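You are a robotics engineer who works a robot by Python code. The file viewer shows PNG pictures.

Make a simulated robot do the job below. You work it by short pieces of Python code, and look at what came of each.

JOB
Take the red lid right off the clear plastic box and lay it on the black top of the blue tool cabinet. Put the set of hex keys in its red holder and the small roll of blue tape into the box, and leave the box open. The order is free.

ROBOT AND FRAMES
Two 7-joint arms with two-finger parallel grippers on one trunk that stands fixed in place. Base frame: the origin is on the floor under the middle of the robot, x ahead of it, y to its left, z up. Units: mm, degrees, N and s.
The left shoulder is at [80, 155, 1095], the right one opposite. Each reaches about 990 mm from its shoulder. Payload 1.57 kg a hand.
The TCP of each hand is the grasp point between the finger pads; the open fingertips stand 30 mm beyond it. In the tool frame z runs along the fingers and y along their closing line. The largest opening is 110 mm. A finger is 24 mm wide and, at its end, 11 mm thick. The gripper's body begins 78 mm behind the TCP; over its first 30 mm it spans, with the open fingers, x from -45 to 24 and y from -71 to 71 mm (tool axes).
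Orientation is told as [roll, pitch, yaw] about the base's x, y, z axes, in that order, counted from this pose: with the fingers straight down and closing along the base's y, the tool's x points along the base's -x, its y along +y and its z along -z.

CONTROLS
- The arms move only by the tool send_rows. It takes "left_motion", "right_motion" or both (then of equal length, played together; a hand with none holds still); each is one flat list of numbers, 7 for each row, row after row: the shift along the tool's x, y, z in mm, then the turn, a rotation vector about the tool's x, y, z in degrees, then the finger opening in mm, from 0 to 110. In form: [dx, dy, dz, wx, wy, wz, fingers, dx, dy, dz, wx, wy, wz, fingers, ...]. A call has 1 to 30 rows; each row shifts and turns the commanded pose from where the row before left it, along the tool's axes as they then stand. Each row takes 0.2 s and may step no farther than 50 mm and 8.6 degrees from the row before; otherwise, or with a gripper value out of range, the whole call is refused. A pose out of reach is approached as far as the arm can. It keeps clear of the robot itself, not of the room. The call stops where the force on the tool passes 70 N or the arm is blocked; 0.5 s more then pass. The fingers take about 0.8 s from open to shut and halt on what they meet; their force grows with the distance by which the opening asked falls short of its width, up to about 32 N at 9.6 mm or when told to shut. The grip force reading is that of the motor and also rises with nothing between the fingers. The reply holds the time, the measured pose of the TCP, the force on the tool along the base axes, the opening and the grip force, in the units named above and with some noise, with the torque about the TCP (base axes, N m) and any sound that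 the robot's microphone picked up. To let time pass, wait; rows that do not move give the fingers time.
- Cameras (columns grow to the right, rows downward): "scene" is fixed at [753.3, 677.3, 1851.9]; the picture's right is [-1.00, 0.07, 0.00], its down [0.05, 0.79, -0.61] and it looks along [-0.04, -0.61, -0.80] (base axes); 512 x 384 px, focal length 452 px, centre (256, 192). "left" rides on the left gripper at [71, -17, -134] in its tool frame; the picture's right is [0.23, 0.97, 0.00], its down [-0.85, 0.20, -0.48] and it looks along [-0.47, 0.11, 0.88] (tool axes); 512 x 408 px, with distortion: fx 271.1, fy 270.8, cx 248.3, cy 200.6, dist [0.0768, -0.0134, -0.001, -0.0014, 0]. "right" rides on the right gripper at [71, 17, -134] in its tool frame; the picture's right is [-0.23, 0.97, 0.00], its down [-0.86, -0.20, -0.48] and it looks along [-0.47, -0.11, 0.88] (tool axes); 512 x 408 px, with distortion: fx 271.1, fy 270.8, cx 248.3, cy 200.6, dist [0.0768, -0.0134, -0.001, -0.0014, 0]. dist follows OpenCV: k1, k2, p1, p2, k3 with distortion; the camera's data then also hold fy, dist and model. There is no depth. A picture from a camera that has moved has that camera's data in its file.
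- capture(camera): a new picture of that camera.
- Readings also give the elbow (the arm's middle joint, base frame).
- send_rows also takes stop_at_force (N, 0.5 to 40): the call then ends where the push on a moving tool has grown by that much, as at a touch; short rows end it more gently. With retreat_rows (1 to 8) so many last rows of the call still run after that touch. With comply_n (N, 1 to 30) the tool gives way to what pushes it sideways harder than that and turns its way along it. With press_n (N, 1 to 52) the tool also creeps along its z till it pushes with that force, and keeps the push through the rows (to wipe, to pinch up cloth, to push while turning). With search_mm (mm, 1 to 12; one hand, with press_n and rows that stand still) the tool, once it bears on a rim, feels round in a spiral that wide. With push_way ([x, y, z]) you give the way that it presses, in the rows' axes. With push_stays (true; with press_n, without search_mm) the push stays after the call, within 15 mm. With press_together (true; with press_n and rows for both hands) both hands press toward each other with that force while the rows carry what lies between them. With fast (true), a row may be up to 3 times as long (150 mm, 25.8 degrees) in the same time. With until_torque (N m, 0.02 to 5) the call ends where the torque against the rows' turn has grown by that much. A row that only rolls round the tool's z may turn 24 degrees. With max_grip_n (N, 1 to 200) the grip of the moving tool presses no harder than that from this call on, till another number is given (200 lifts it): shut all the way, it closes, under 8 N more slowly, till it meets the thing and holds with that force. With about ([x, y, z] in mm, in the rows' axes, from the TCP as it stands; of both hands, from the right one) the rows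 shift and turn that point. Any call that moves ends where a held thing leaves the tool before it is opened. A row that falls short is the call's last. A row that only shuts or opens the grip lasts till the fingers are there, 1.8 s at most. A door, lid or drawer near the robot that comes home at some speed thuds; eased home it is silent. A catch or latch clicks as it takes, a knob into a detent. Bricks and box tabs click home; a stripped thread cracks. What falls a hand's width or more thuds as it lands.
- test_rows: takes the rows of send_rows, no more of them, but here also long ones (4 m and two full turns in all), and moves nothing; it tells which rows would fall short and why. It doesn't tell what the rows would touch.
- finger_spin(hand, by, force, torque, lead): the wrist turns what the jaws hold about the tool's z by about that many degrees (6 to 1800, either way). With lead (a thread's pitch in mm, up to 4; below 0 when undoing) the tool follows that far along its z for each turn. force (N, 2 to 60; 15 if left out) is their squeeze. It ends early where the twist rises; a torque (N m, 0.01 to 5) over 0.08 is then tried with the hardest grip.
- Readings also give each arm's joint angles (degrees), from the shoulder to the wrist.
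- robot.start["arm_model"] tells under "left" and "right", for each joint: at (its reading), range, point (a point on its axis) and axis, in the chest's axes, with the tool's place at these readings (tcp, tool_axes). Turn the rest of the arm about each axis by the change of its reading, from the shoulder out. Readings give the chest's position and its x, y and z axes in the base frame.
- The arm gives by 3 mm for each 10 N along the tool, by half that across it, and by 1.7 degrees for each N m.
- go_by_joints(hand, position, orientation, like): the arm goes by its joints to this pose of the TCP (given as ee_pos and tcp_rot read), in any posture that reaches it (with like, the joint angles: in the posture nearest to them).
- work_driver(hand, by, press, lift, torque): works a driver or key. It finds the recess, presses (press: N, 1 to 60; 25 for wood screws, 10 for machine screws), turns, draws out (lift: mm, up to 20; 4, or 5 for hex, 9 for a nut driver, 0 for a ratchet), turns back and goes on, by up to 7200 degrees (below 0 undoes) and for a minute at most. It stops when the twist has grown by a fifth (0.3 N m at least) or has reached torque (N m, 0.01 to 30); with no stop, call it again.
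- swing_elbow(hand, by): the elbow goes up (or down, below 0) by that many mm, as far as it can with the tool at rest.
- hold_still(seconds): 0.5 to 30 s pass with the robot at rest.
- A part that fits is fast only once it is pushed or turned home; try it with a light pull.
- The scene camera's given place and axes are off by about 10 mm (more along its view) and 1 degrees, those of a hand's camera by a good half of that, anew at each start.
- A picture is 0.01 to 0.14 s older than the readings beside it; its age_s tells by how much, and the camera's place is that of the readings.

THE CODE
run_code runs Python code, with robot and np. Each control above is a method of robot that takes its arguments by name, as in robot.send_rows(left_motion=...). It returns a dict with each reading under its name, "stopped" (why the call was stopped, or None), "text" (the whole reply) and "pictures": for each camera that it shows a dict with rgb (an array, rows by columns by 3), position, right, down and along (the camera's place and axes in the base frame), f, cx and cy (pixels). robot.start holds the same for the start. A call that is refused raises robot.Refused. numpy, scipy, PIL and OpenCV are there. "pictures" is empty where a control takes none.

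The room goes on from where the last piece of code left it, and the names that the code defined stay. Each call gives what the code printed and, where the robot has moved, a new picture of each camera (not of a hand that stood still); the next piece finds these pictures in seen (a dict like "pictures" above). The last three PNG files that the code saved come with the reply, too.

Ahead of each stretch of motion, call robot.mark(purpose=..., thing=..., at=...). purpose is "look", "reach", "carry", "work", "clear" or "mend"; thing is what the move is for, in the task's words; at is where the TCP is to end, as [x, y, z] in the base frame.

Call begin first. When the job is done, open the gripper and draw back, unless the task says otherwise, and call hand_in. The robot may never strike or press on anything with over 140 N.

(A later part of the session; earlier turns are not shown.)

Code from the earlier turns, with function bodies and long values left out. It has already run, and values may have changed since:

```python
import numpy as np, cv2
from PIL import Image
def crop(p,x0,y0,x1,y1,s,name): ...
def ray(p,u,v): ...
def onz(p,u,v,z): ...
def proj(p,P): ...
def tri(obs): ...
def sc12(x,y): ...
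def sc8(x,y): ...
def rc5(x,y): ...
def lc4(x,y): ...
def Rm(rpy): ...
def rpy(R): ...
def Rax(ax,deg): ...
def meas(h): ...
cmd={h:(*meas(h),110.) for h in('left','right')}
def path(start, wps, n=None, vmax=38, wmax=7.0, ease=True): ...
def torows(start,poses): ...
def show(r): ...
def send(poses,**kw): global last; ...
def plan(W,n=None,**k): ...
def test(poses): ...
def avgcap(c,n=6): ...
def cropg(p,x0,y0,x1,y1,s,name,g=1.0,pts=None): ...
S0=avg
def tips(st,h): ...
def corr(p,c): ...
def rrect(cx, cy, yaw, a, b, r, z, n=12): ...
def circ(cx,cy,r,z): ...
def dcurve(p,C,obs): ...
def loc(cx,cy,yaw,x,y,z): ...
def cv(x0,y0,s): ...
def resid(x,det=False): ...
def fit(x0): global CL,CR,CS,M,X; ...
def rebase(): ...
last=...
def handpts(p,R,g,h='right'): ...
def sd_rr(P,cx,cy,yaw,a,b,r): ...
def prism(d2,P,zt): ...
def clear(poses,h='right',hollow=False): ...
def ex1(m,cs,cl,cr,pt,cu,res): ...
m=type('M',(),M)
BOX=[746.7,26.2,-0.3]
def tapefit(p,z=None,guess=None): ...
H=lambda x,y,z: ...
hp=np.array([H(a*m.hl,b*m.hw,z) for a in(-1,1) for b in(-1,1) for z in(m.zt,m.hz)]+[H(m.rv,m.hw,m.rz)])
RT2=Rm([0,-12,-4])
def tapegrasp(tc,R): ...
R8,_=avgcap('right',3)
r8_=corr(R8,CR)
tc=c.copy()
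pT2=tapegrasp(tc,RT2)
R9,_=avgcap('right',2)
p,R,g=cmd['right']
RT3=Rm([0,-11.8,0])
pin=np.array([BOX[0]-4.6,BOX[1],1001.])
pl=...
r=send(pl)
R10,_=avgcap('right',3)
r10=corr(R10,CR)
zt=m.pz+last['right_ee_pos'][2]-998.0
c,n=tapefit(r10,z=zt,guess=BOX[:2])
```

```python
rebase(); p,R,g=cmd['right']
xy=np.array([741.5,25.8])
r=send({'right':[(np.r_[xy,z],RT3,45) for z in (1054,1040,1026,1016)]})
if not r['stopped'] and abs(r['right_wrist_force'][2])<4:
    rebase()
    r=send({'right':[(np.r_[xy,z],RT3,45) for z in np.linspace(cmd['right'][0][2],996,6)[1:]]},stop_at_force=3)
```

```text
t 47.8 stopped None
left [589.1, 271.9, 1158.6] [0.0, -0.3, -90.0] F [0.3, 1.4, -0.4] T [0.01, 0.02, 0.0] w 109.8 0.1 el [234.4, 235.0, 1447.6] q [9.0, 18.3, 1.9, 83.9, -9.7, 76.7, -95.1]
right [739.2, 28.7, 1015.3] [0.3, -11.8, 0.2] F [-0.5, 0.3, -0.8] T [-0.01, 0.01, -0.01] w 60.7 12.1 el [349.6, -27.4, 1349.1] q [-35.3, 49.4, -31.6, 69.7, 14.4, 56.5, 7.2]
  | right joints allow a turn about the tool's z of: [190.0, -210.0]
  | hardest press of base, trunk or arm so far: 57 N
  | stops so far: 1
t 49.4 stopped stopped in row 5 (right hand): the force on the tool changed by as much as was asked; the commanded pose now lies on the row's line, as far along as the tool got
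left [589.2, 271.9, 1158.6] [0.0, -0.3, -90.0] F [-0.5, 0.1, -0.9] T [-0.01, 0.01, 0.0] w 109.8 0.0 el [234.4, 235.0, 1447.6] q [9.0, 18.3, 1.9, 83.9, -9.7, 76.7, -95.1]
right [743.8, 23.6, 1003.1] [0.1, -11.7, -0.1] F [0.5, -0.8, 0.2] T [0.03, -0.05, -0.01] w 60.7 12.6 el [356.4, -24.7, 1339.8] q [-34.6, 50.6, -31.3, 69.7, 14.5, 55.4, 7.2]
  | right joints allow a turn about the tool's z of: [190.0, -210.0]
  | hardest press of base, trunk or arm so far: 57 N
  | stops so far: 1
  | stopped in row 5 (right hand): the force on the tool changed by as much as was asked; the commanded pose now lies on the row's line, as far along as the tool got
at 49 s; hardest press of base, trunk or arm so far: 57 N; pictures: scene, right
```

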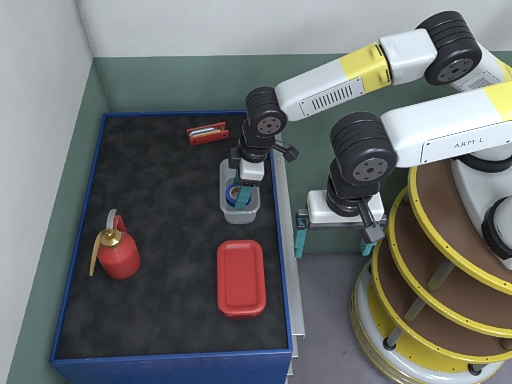

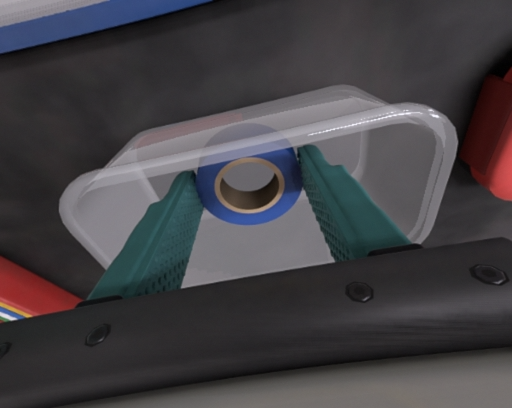

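```python
p,R,g=cmd['right']
robot.mark(purpose='clear',thing='small roll of blue tape',at=(p+[0,0,60]).tolist())
r=send({'right':[(p,R,76)]})
RH=Rm([0,-12,m.hyaw])
def keygrasp(c,R): return np.array([*c,975.])+6.5*R[:,2]-30*R[:,2]
pH=keygrasp([m.hx,m.hy],RH)
pl=plan({'right':[(p+[-3,0,58],R,76),(np.array([775,-70,1088.]),Rm([0,-12,6]),70),(pH+[-3,4,62],RH,62),(pH+[0,0,38],RH,62)]},vmax=34)
m.px,m.py=748,24; m.pz=983.5
clear(pl['right'],hollow=True); test(pl)
if r['right_width']>70:
    robot.mark(purpose='reach',thing='set of hex keys in its red holder',at=pH.tolist())
    r=send(pl)
    R11,_=avgcap('right',4); r11=corr(R11,CR); st11=dict(last)
    cropg(r11,130,20,370,270,4,'a.png',0.8,hp)
```

```text
t 50.0 stopped None
left [589.1, 271.9, 1158.6] [0.0, -0.3, -90.0] F [-0.1, 0.0, 0.2] T [0.01, 0.0, 0.03] w 109.8 0.1 el [234.4, 235.0, 1447.6] q [9.0, 18.3, 1.9, 83.9, -9.7, 76.7, -95.1]
right [742.3, 23.8, 1002.4] [0.1, -11.7, -0.1] F [-1.1, 0.4, -0.4] T [0.0, -0.02, -0.04] w 75.9 0.2 el [357.5, -24.6, 1346.9] q [-34.7, 50.5, -31.4, 69.8, 14.4, 55.4, 7.2]
  | right joints allow a turn about the tool's z of: [190.0, -210.0]
  | hardest press of base, trunk or arm so far: 57 N
  | stops so far: 1
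[ 743.   24. 1010.] [  0. -12.  -0.] 76 box 18 tape 6 keys 152 mat 18 | hand ymin -48 wrist y 23 reach 657
[ 741.   24. 1031.] [  0. -12.  -0.] 76 box 23 tape 18 keys 154 mat 39 | hand ymin -48 wrist y 23 reach 661
[ 741.   24. 1057.] [  0. -12.  -0.] 76 box 26 tape 42 keys 159 mat 65 | hand ymin -48 wrist y 23 reach 668
[ 744.   16. 1070.] [  0. -12.   0.] 76 box 23 tape 55 keys 155 mat 78 | hand ymin -55 wrist y 15 reach 672
[ 753.  -11. 1080.] [  0. -12.   2.] 74 box 24 tape 65 keys 134 mat 88 | hand ymin -84 wrist y -13 reach 677
[ 766.  -47. 1086.] [  0. -12.   4.] 72 box 36 tape 71 keys 107 mat 95 | hand ymin -121 wrist y -51 reach 684
[ 778.  -77. 1088.] [ -0. -12.   6.] 70 box 33 tape 78 keys 85 mat 96 | hand ymin -153 wrist y -83 reach 691
[ 789. -109. 1085.] [ -0. -12.   9.] 67 box 31 tape 94 keys 67 mat 93 | hand ymin -187 wrist y -117 reach 698
[ 801. -142. 1079.] [ -0. -12.  11.] 65 box 52 tape 118 keys 57 mat 87 | hand ymin -221 wrist y -152 reach 707
[ 811. -168. 1070.] [ -0. -12.  13.] 63 box 77 tape 140 keys 48 mat 78 | hand ymin -249 wrist y -180 reach 715
[ 817. -182. 1059.] [  0. -12.  14.] 62 box 91 tape 150 keys 39 mat 67 | hand ymin -263 wrist y -194 reach 718
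[ 819. -185. 1043.] [  0. -12.  14.] 62 box 91 tape 149 keys 25 mat 51 | hand ymin -266 wrist y -197 reach 716
[ 820. -185. 1036.] [  0. -12.  14.] 62 box 90 tape 149 keys 20 mat 44 | hand ymin -266 wrist y -197 reach 715
every row is in reach
t 53.0 stopped None
left [589.1, 271.1, 1158.9] [0.0, -0.3, -90.0] F [-0.7, -0.3, -0.9] T [-0.03, 0.0, 0.02] w 109.8 0.0 el [234.4, 235.0, 1447.6] q [9.0, 18.2, 1.9, 83.9, -9.7, 76.7, -95.1]
right [819.7, -185.8, 1034.3] [-0.1, -11.9, 13.6] F [0.0, -0.9, -0.4] T [0.0, 0.02, 0.01] w 62.3 0.1 el [418.6, -156.4, 1297.4] q [-7.7, 54.4, -23.4, 46.8, 14.5, 68.9, -22.7]
  | right joints allow a turn about the tool's z of: [210.0, -160.0]
  | hardest press of base, trunk or arm so far: 57 N
  | stops so far: 1
at 53 s; hardest press of base, trunk or arm so far: 57 N; pictures: scene, right, a.png
```

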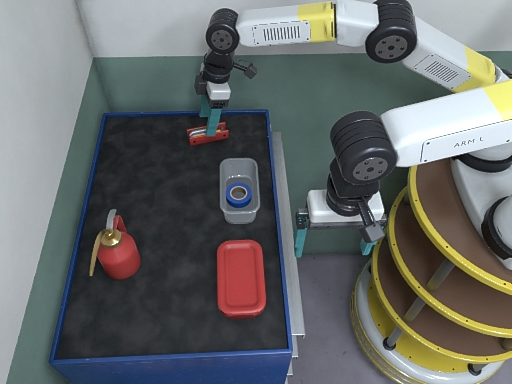

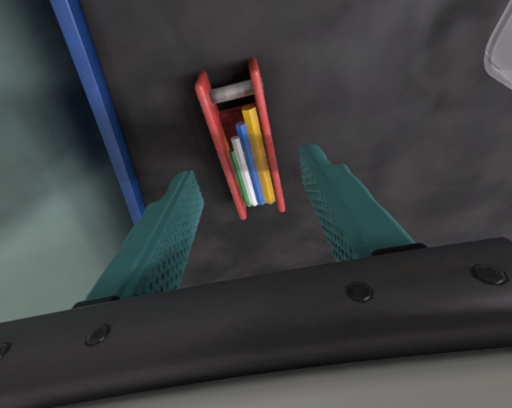

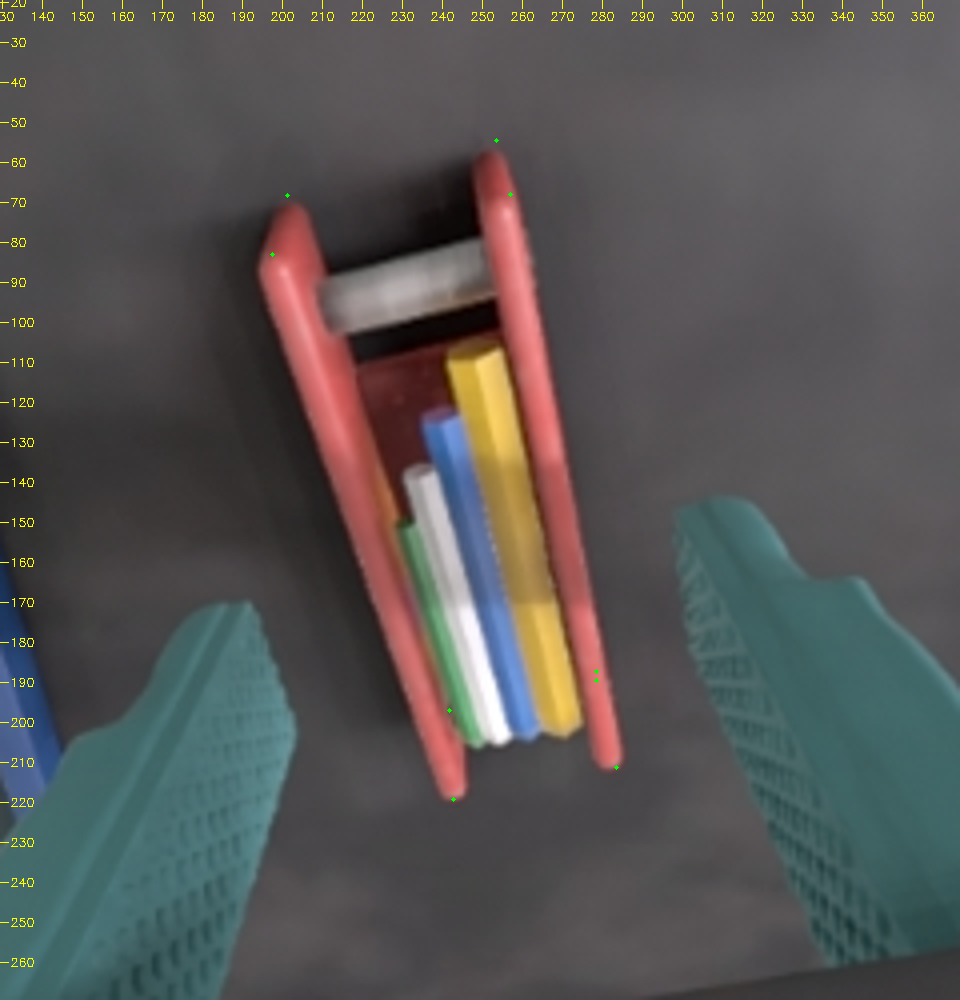

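```python
def redc(p,z):
    a=p['rgb'].astype(float); msk=(a[...,0]>110)&(a[...,0]>1.45*a[...,1])&(a[...,1]<1.25*a[...,2]); msk[262:]=0; msk[:,400:]=0
    vs,us=np.nonzero(msk); P=np.array([onz(p,u,v,z)[:2] for u,v in zip(us[::5],vs[::5])])
    u=np.array([np.cos(np.radians(m.hyaw)),np.sin(np.radians(m.hyaw))]); w=np.array([-u[1],u[0]]); D=P-[m.hx,m.hy]
    return np.percentile(D@u,[0.5,99.5]).round(1),np.percentile(D@w,[1,99]).round(1)
print(redc(r11,987))
p,R,g=cmd['right']
r=send(plan({'right':[(pH+[0.5,0,0],RH,62)]},n=3),stop_at_force=6)
R12,_=avgcap('right',2); e=redc(corr(R12,CR),987); print(e)
if not r['stopped'] and abs(e[1].mean())<5 and abs(e[0][1]-52)<8:
    r=send({'right':[(cmd['right'][0],RH,15)]},max_grip_n=22)
```

```text
(array([-56.1,  51.8]), array([-18.6,  17.4]))
t 55.0 stopped None
left [589.1, 271.2, 1158.8] [0.0, -0.3, -90.0] F [1.0, -0.2, -0.2] T [0.03, -0.01, 0.0] w 109.8 0.0 el [234.4, 235.0, 1447.6] q [9.0, 18.2, 1.9, 83.9, -9.7, 76.7, -95.1]
right [818.1, -184.7, 996.3] [-0.1, -11.9, 13.6] F [0.7, 0.4, 0.1] T [-0.03, 0.02, 0.0] w 62.3 0.0 el [424.8, -148.3, 1288.1] q [-8.7, 55.5, -25.0, 51.6, 16.8, 63.5, -24.3]
  | right joints allow a turn about the tool's z of: [210.0, -160.0]
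  | hardest press of base, trunk or arm so far: 57 N
  | stops so far: 1
(array([-58.4,  52.3]), array([-18.6,  17.4]))
t 58.0 stopped None
left [589.1, 271.2, 1158.8] [0.0, -0.3, -90.0] F [0.1, 0.7, -0.1] T [-0.02, 0.0, -0.01] w 109.8 0.1 el [234.4, 235.0, 1447.6] q [9.0, 18.3, 1.9, 83.9, -9.7, 76.7, -95.1]
right [818.2, -184.6, 996.6] [0.1, -12.2, 13.7] F [0.6, -0.1, 0.8] T [-0.03, -0.06, 0.02] w 35.6 19.2 el [424.3, -154.4, 1290.9] q [-8.6, 55.4, -24.9, 51.9, 16.9, 63.3, -24.4]
  | right joints allow a turn about the tool's z of: [210.0, -160.0]
  | hardest press of base, trunk or arm so far: 57 N
  | stops so far: 1
at 58 s; hardest press of base, trunk or arm so far: 57 N; pictures: scene, right
```

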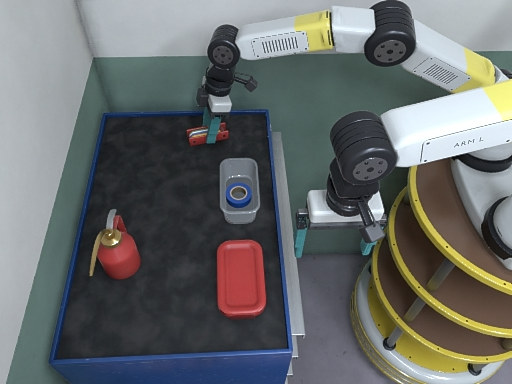

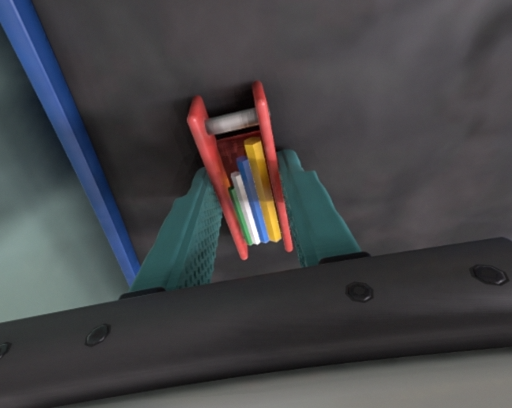

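```python
S8,_=avgcap('scene',6); s8=corr(S8,CS)
p,R,g=cmd['right']
RK=Rm([0,-12,90]); pK=np.array([746.7,18.0,1020.])
pl=plan({'right':[(p+[-2,3,48],R,15),(np.array([790,-105,1088.]),Rm([0,-12,46]),15),(np.array([750,5,1086.]),Rm([0,-12,87]),15),(pK+[0,0,48],RK,15)]},vmax=32)
clear([(a,b,36) for a,b,_ in pl['right']],hollow=True); test(pl)
cropg(s8,205,148,275,232,10,'b.png',0.8,np.vstack([circ(747,24,m.pr,983.5)[::3],rrect(*BOX,m.oa,m.ob,m.orr,m.oz)[::2]]))
robot.mark(purpose='carry',thing='set of hex keys in its red holder',at=pK.tolist())
r=send(pl)
R13,_=avgcap('right',3); r13=corr(R13,CR)
cropg(r13,100,0,400,300,3,'a.png',0.8,np.vstack([circ(747,24,m.pr,983.5)[::3],rrect(*BOX,m.oa,m.ob,m.orr,m.oz)[::2]]))
```

```text
[ 820. -185. 1003.] [  0. -12.  14.] 36 box 85 tape 150 keys 2 mat 11 | hand ymin -266 wrist y -197 reach 708
[ 820. -185. 1019.] [  0. -12.  14.] 36 box 95 tape 159 keys 1 mat 27 | hand ymin -266 wrist y -197 reach 711
[ 819. -183. 1041.] [  0. -12.  14.] 36 box 102 tape 160 keys 19 mat 49 | hand ymin -264 wrist y -195 reach 715
[ 817. -178. 1056.] [  0. -12.  15.] 36 box 100 tape 158 keys 34 mat 64 | hand ymin -260 wrist y -191 reach 717
[ 812. -166. 1068.] [  0. -12.  20.] 36 box 88 tape 149 keys 46 mat 76 | hand ymin -249 wrist y -183 reach 716
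[ 805. -148. 1078.] [ -0. -12.  27.] 36 box 72 tape 137 keys 56 mat 86 | hand ymin -234 wrist y -171 reach 716
[ 798. -129. 1085.] [  0. -12.  36.] 36 box 55 tape 122 keys 65 mat 93 | hand ymin -216 wrist y -158 reach 715
[ 792. -110. 1088.] [  0. -12.  44.] 36 box 43 tape 108 keys 75 mat 96 | hand ymin -198 wrist y -145 reach 714
[ 785.  -93. 1088.] [  0. -12.  51.] 36 box 37 tape 96 keys 86 mat 96 | hand ymin -191 wrist y -132 reach 712
[ 779.  -76. 1088.] [  0. -12.  58.] 36 box 33 tape 87 keys 100 mat 96 | hand ymin -182 wrist y -118 reach 711
[ 772.  -58. 1088.] [  0. -12.  65.] 36 box 32 tape 81 keys 117 mat 96 | hand ymin -171 wrist y -104 reach 711
[ 765.  -40. 1087.] [ -0. -12.  72.] 36 box 32 tape 77 keys 135 mat 96 | hand ymin -159 wrist y -88 reach 711
[ 759.  -22. 1087.] [ -0. -12.  79.] 36 box 31 tape 74 keys 154 mat 95 | hand ymin -144 wrist y -72 reach 712
[ 753.   -5. 1086.] [ -0. -12.  84.] 36 box 31 tape 71 keys 172 mat 95 | hand ymin -128 wrist y -55 reach 713
[ 749.    8. 1084.] [ -0. -12.  88.] 36 box 31 tape 69 keys 186 mat 93 | hand ymin -116 wrist y -43 reach 714
[ 747.   15. 1072.] [  0. -12.  89.] 36 box 21 tape 57 keys 190 mat 80 | hand ymin -108 wrist y -35 reach 711
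[ 747.   18. 1068.] [  0. -12.  90.] 36 box 18 tape 53 keys 187 mat 76 | hand ymin -105 wrist y -33 reach 710
every row is in reach
t 61.9 stopped None
left [589.1, 271.6, 1158.7] [0.0, -0.3, -90.0] F [-0.4, -0.4, -0.6] T [0.01, 0.0, -0.02] w 109.8 0.0 el [234.4, 235.0, 1447.6] q [9.0, 18.3, 1.9, 83.9, -9.7, 76.7, -95.1]
right [746.6, 17.8, 1065.5] [0.0, -11.7, 89.9] F [0.1, -0.1, -2.0] T [0.02, 0.01, 0.02] w 35.6 19.2 el [398.3, -98.9, 1319.9] q [-16.7, 51.6, -8.6, 48.9, 9.4, 79.2, -80.2]
  | right joints allow a turn about the tool's z of: [270.0, -100.0]
  | hardest press of base, trunk or arm so far: 57 N
  | stops so far: 1
at 62 s; hardest press of base, trunk or arm so far: 57 N; pictures: scene, right, b.png, a.png
```

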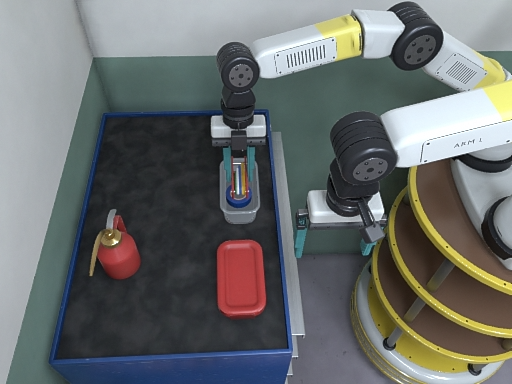

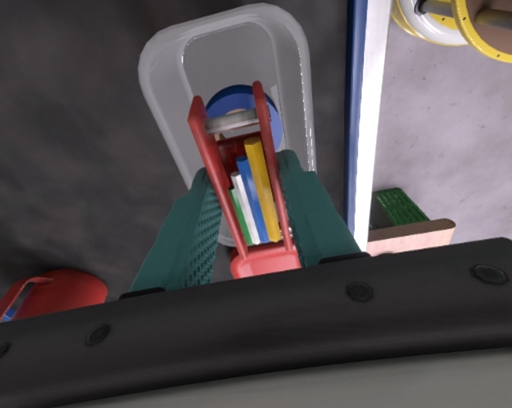

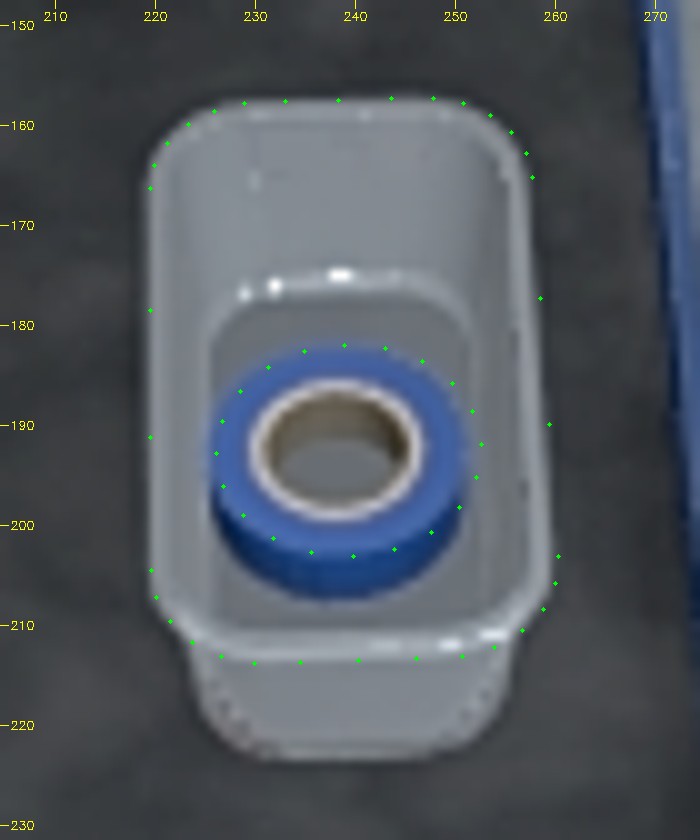

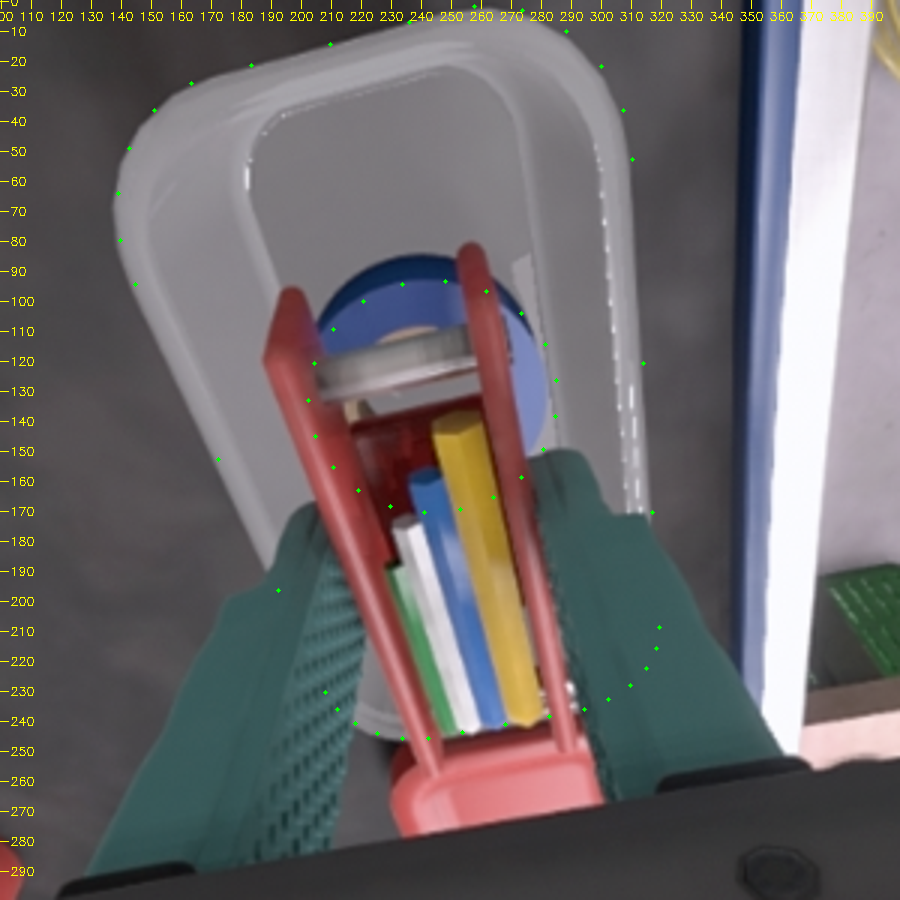

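```python
p,R,g=cmd['right']
xy=p[:2]+[1.5,-1.2]
r=send({'right':[(np.r_[xy,z],R,15) for z in (1059,1046,1035)]})
if not r['stopped'] and abs(r['right_wrist_force'][2])<5:
    r=send({'right':[(np.r_[xy,z],R,15) for z in np.linspace(1035,1014,6)[1:]]},stop_at_force=4)
```

```text
t 62.9 stopped None
left [589.2, 271.6, 1158.6] [0.0, -0.3, -90.0] F [0.6, 0.3, 0.3] T [-0.01, -0.04, 0.0] w 109.8 0.1 el [234.4, 235.0, 1447.6] q [9.0, 18.3, 1.9, 83.9, -9.7, 76.7, -95.1]
right [747.5, 16.7, 1033.4] [0.1, -11.7, 89.9] F [0.8, -0.1, -1.9] T [-0.01, -0.01, 0.0] w 35.6 19.3 el [402.4, -102.4, 1313.8] q [-16.1, 52.4, -8.2, 52.6, 9.3, 74.8, -81.1]
  | right joints allow a turn about the tool's z of: [270.0, -100.0]
  | hardest press of base, trunk or arm so far: 57 N
  | stops so far: 1
t 64.5 stopped stopped in row 5 (right hand): the force on the tool changed by as much as was asked; the commanded pose now lies on the row's line, as far along as the tool got
left [589.2, 271.6, 1158.7] [0.0, -0.3, -90.1] F [0.4, 0.6, 0.1] T [0.01, -0.01, 0.03] w 109.8 0.0 el [234.4, 235.0, 1447.6] q [9.0, 18.3, 1.9, 83.9, -9.7, 76.7, -95.1]
right [745.3, 16.9, 1020.1] [0.0, -11.8, 89.8] F [0.2, 0.7, -0.5] T [0.04, -0.01, 0.01] w 35.6 18.7 el [398.7, -101.6, 1314.9] q [-15.9, 52.5, -7.9, 54.8, 9.3, 72.4, -81.5]
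  | right joints allow a turn about the tool's z of: [270.0, -100.0]
  | hardest press of base, trunk or arm so far: 57 N
  | stops so far: 1
  | stopped in row 5 (right hand): the force on the tool changed by as much as was asked; the commanded pose now lies on the row's line, as far along as the tool got
at 64 s; hardest press of base, trunk or arm so far: 57 N; pictures: scene, right
```

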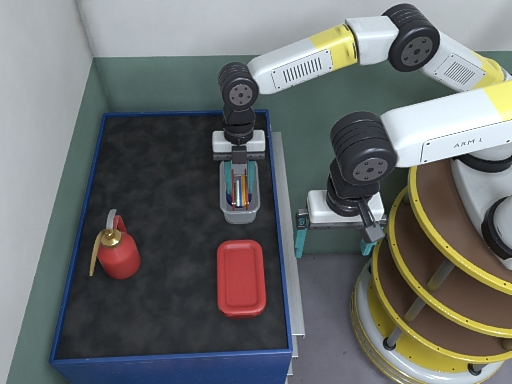

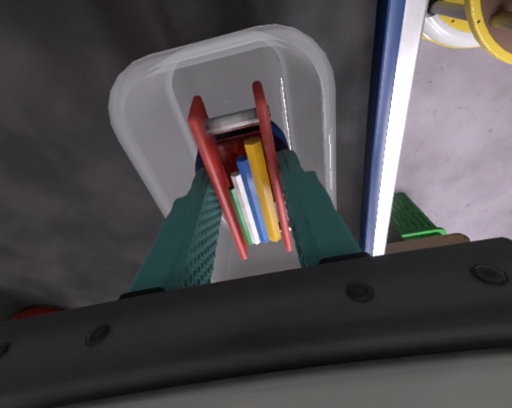

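```python
p,R,g=cmd['right']
end=np.array([620,-110,1170.])
robot.mark(purpose='clear',thing='set of hex keys in its red holder',at=end.tolist())
r=send({'right':[(p,R,45)]})
if r['right_width']>42:
    pl=plan({'right':[(p+[0,-4,52],R,45),(np.array([720,-20,1120.]),R,70),(end,Rm([0,-6,75]),100)]},vmax=32)
    clear(pl['right'],hollow=True)
    r=send(pl)
    S9,_=avgcap('scene',8); s9_=corr(S9,CS)
    cropg(s9_,195,145,285,325,6,'b.png',0.8)
    cropg(s9_,205,148,275,232,11,'a.png',0.8)
```

```text
t 65.2 stopped None
left [589.1, 271.6, 1158.7] [0.0, -0.3, -90.0] F [0.7, 0.5, 0.0] T [0.01, 0.0, -0.01] w 109.8 0.1 el [234.4, 235.0, 1447.6] q [9.0, 18.3, 1.9, 83.9, -9.7, 76.7, -95.1]
right [745.0, 16.5, 1020.4] [0.1, -11.7, 90.1] F [-0.1, -0.1, -0.4] T [0.0, 0.0, 0.03] w 44.8 0.0 el [405.7, -104.8, 1315.8] q [-15.8, 52.5, -7.8, 54.7, 9.2, 72.7, -81.8]
  | right joints allow a turn about the tool's z of: [270.0, -100.0]
  | hardest press of base, trunk or arm so far: 57 N
  | stops so far: 1
[ 745.   17. 1026.] [  0. -12.  90.] 45 box 4 tape 11 keys 151 mat 34 | hand ymin -106 wrist y -33 reach 697
[ 745.   16. 1044.] [  0. -12.  90.] 45 box 6 tape 29 keys 166 mat 52 | hand ymin -107 wrist y -34 reach 701
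[ 745.   13. 1069.] [  0. -12.  90.] 45 box 15 tape 54 keys 186 mat 77 | hand ymin -110 wrist y -36 reach 708
[ 740.    5. 1092.] [  0. -12.  90.] 51 box 36 tape 77 keys 187 mat 100 | hand ymin -118 wrist y -45 reach 709
[ 727.  -12. 1113.] [  0. -12.  90.] 65 box 57 tape 98 keys 182 mat 121 | hand ymin -135 wrist y -62 reach 701
[ 713.  -28. 1127.] [  0. -12.  90.] 74 box 73 tape 115 keys 179 mat 135 | hand ymin -151 wrist y -77 reach 692
[ 697.  -44. 1140.] [  0. -11.  88.] 81 box 84 tape 131 keys 176 mat 148 | hand ymin -165 wrist y -91 reach 681
[ 680.  -60. 1151.] [  0. -10.  86.] 88 box 96 tape 146 keys 174 mat 160 | hand ymin -179 wrist y -103 reach 669
[ 660.  -77. 1161.] [ 0. -9. 83.] 93 box 109 tape 163 keys 174 mat 169 | hand ymin -193 wrist y -115 reach 654
[ 640.  -95. 1167.] [ 0. -7. 79.] 98 box 121 tape 181 keys 176 mat 176 | hand ymin -206 wrist y -126 reach 637
[ 625. -106. 1170.] [ 0. -6. 76.] 100 box 131 tape 193 keys 180 mat 178 | hand ymin -213 wrist y -132 reach 625
[ 620. -110. 1170.] [ 0. -6. 75.] 100 box 134 tape 197 keys 182 mat 179 | hand ymin -216 wrist y -135 reach 621
t 68.3 stopped None
left [589.2, 271.2, 1158.7] [0.0, -0.3, -90.1] F [-0.5, -0.3, 0.3] T [-0.01, 0.02, 0.0] w 109.8 0.2 el [234.4, 235.0, 1447.6] q [9.0, 18.4, 1.9, 83.8, -9.7, 76.8, -95.1]
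right [622.3, -110.2, 1169.0] [0.0, -6.2, 75.3] F [-0.7, 0.5, -0.3] T [0.0, -0.03, 0.01] w 102.4 0.1 el [265.2, -164.8, 1445.0] q [-16.5, 23.1, -12.9, 79.4, 1.8, 76.5, -71.2]
  | right joints allow a turn about the tool's z of: [280.0, -110.0]
  | hardest press of base, trunk or arm so far: 57 N
  | stops so far: 1
at 68 s; hardest press of base, trunk or arm so far: 57 N; pictures: scene, right, b.png, a.png
```

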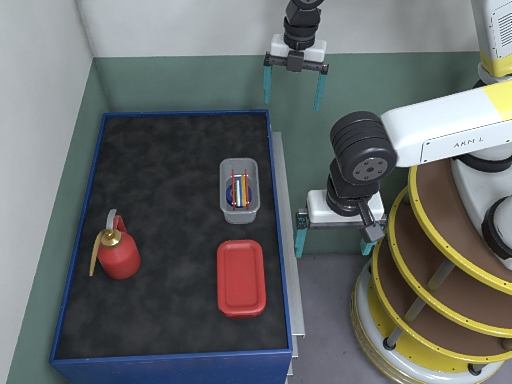

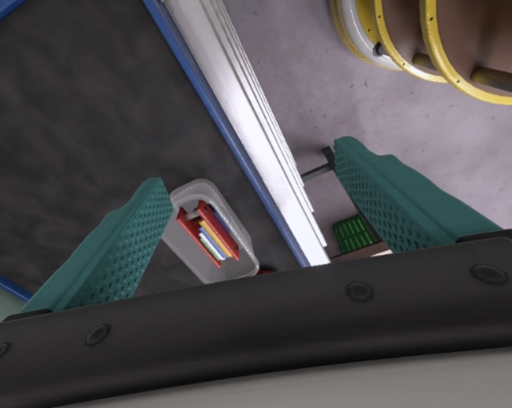

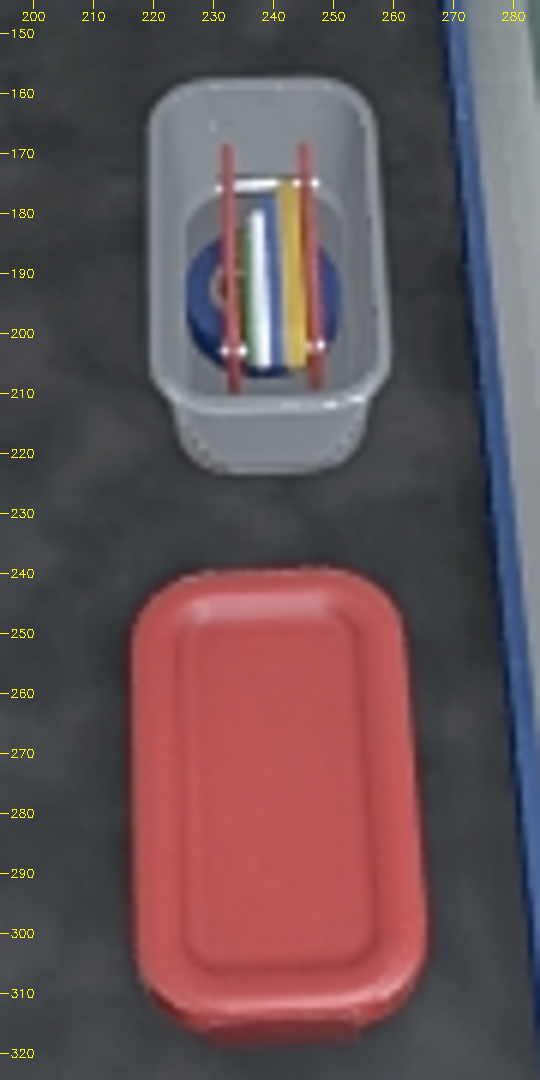

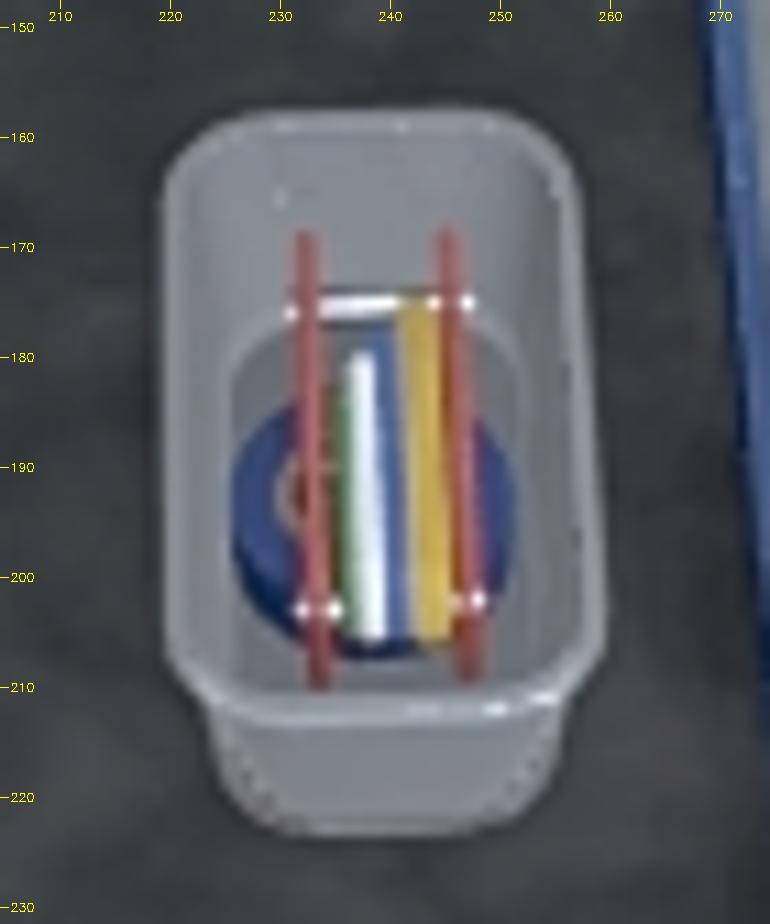

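```python
R14,_=avgcap('right',6); r14=corr(R14,CR)
hp2=np.array([loc(745.2,23,90,a*m.hl,b*16.5,1011.5) for a in(-1,1) for b in(-1,1)])
pts=np.vstack([hp2,rrect(747.5,26,-0.3,m.oa,m.ob,m.orr,m.oz)[::3]])
cropg(r14,150,170,275,290,7,'a.png',0.8,pts)
cropg(s9_,205,148,275,232,9,'b.png',0.8,pts)
Image.fromarray(np.hstack([S0['rgb'][195:290,75:155],S9['rgb'][195:290,75:155]])).resize((800,475),Image.BICUBIC).save('c.png')
```

```text
at 68 s; hardest press of base, trunk or arm so far: 57 N; pictures: a.png, b.png, c.png
```

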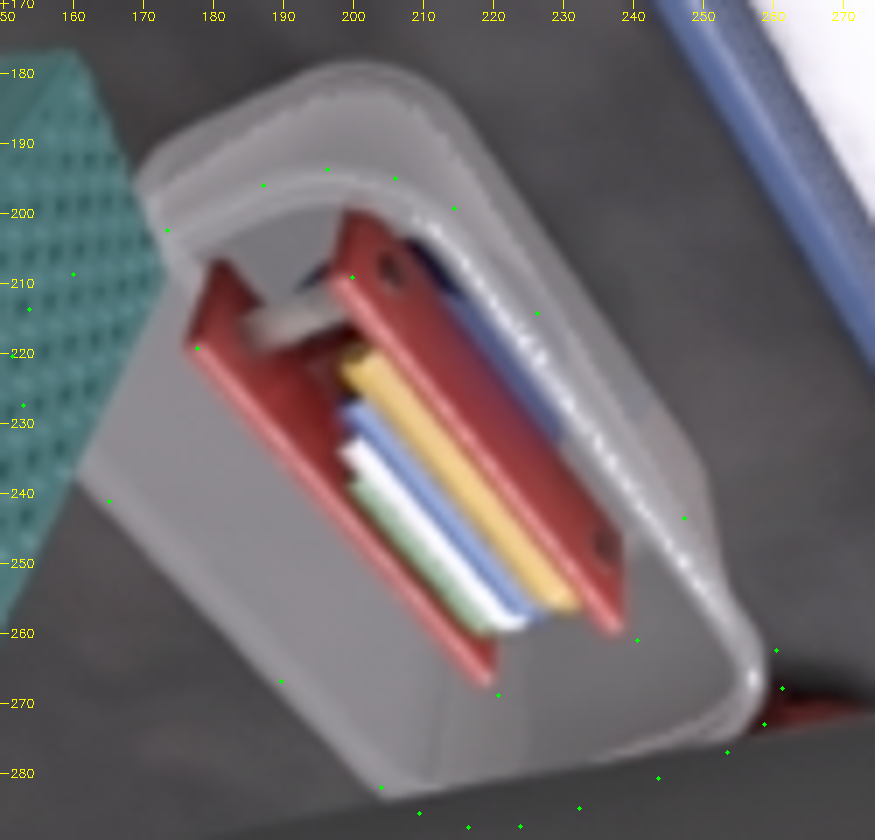

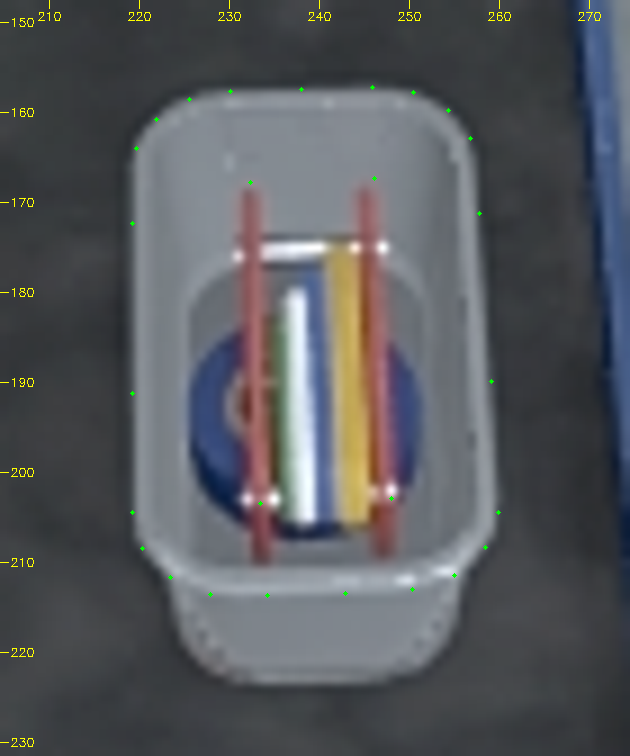

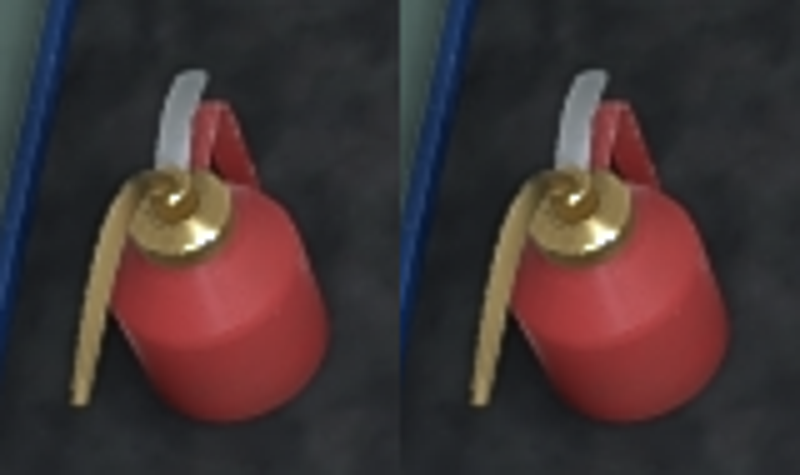

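Request:
hand_in()

```text
Handed in.
```

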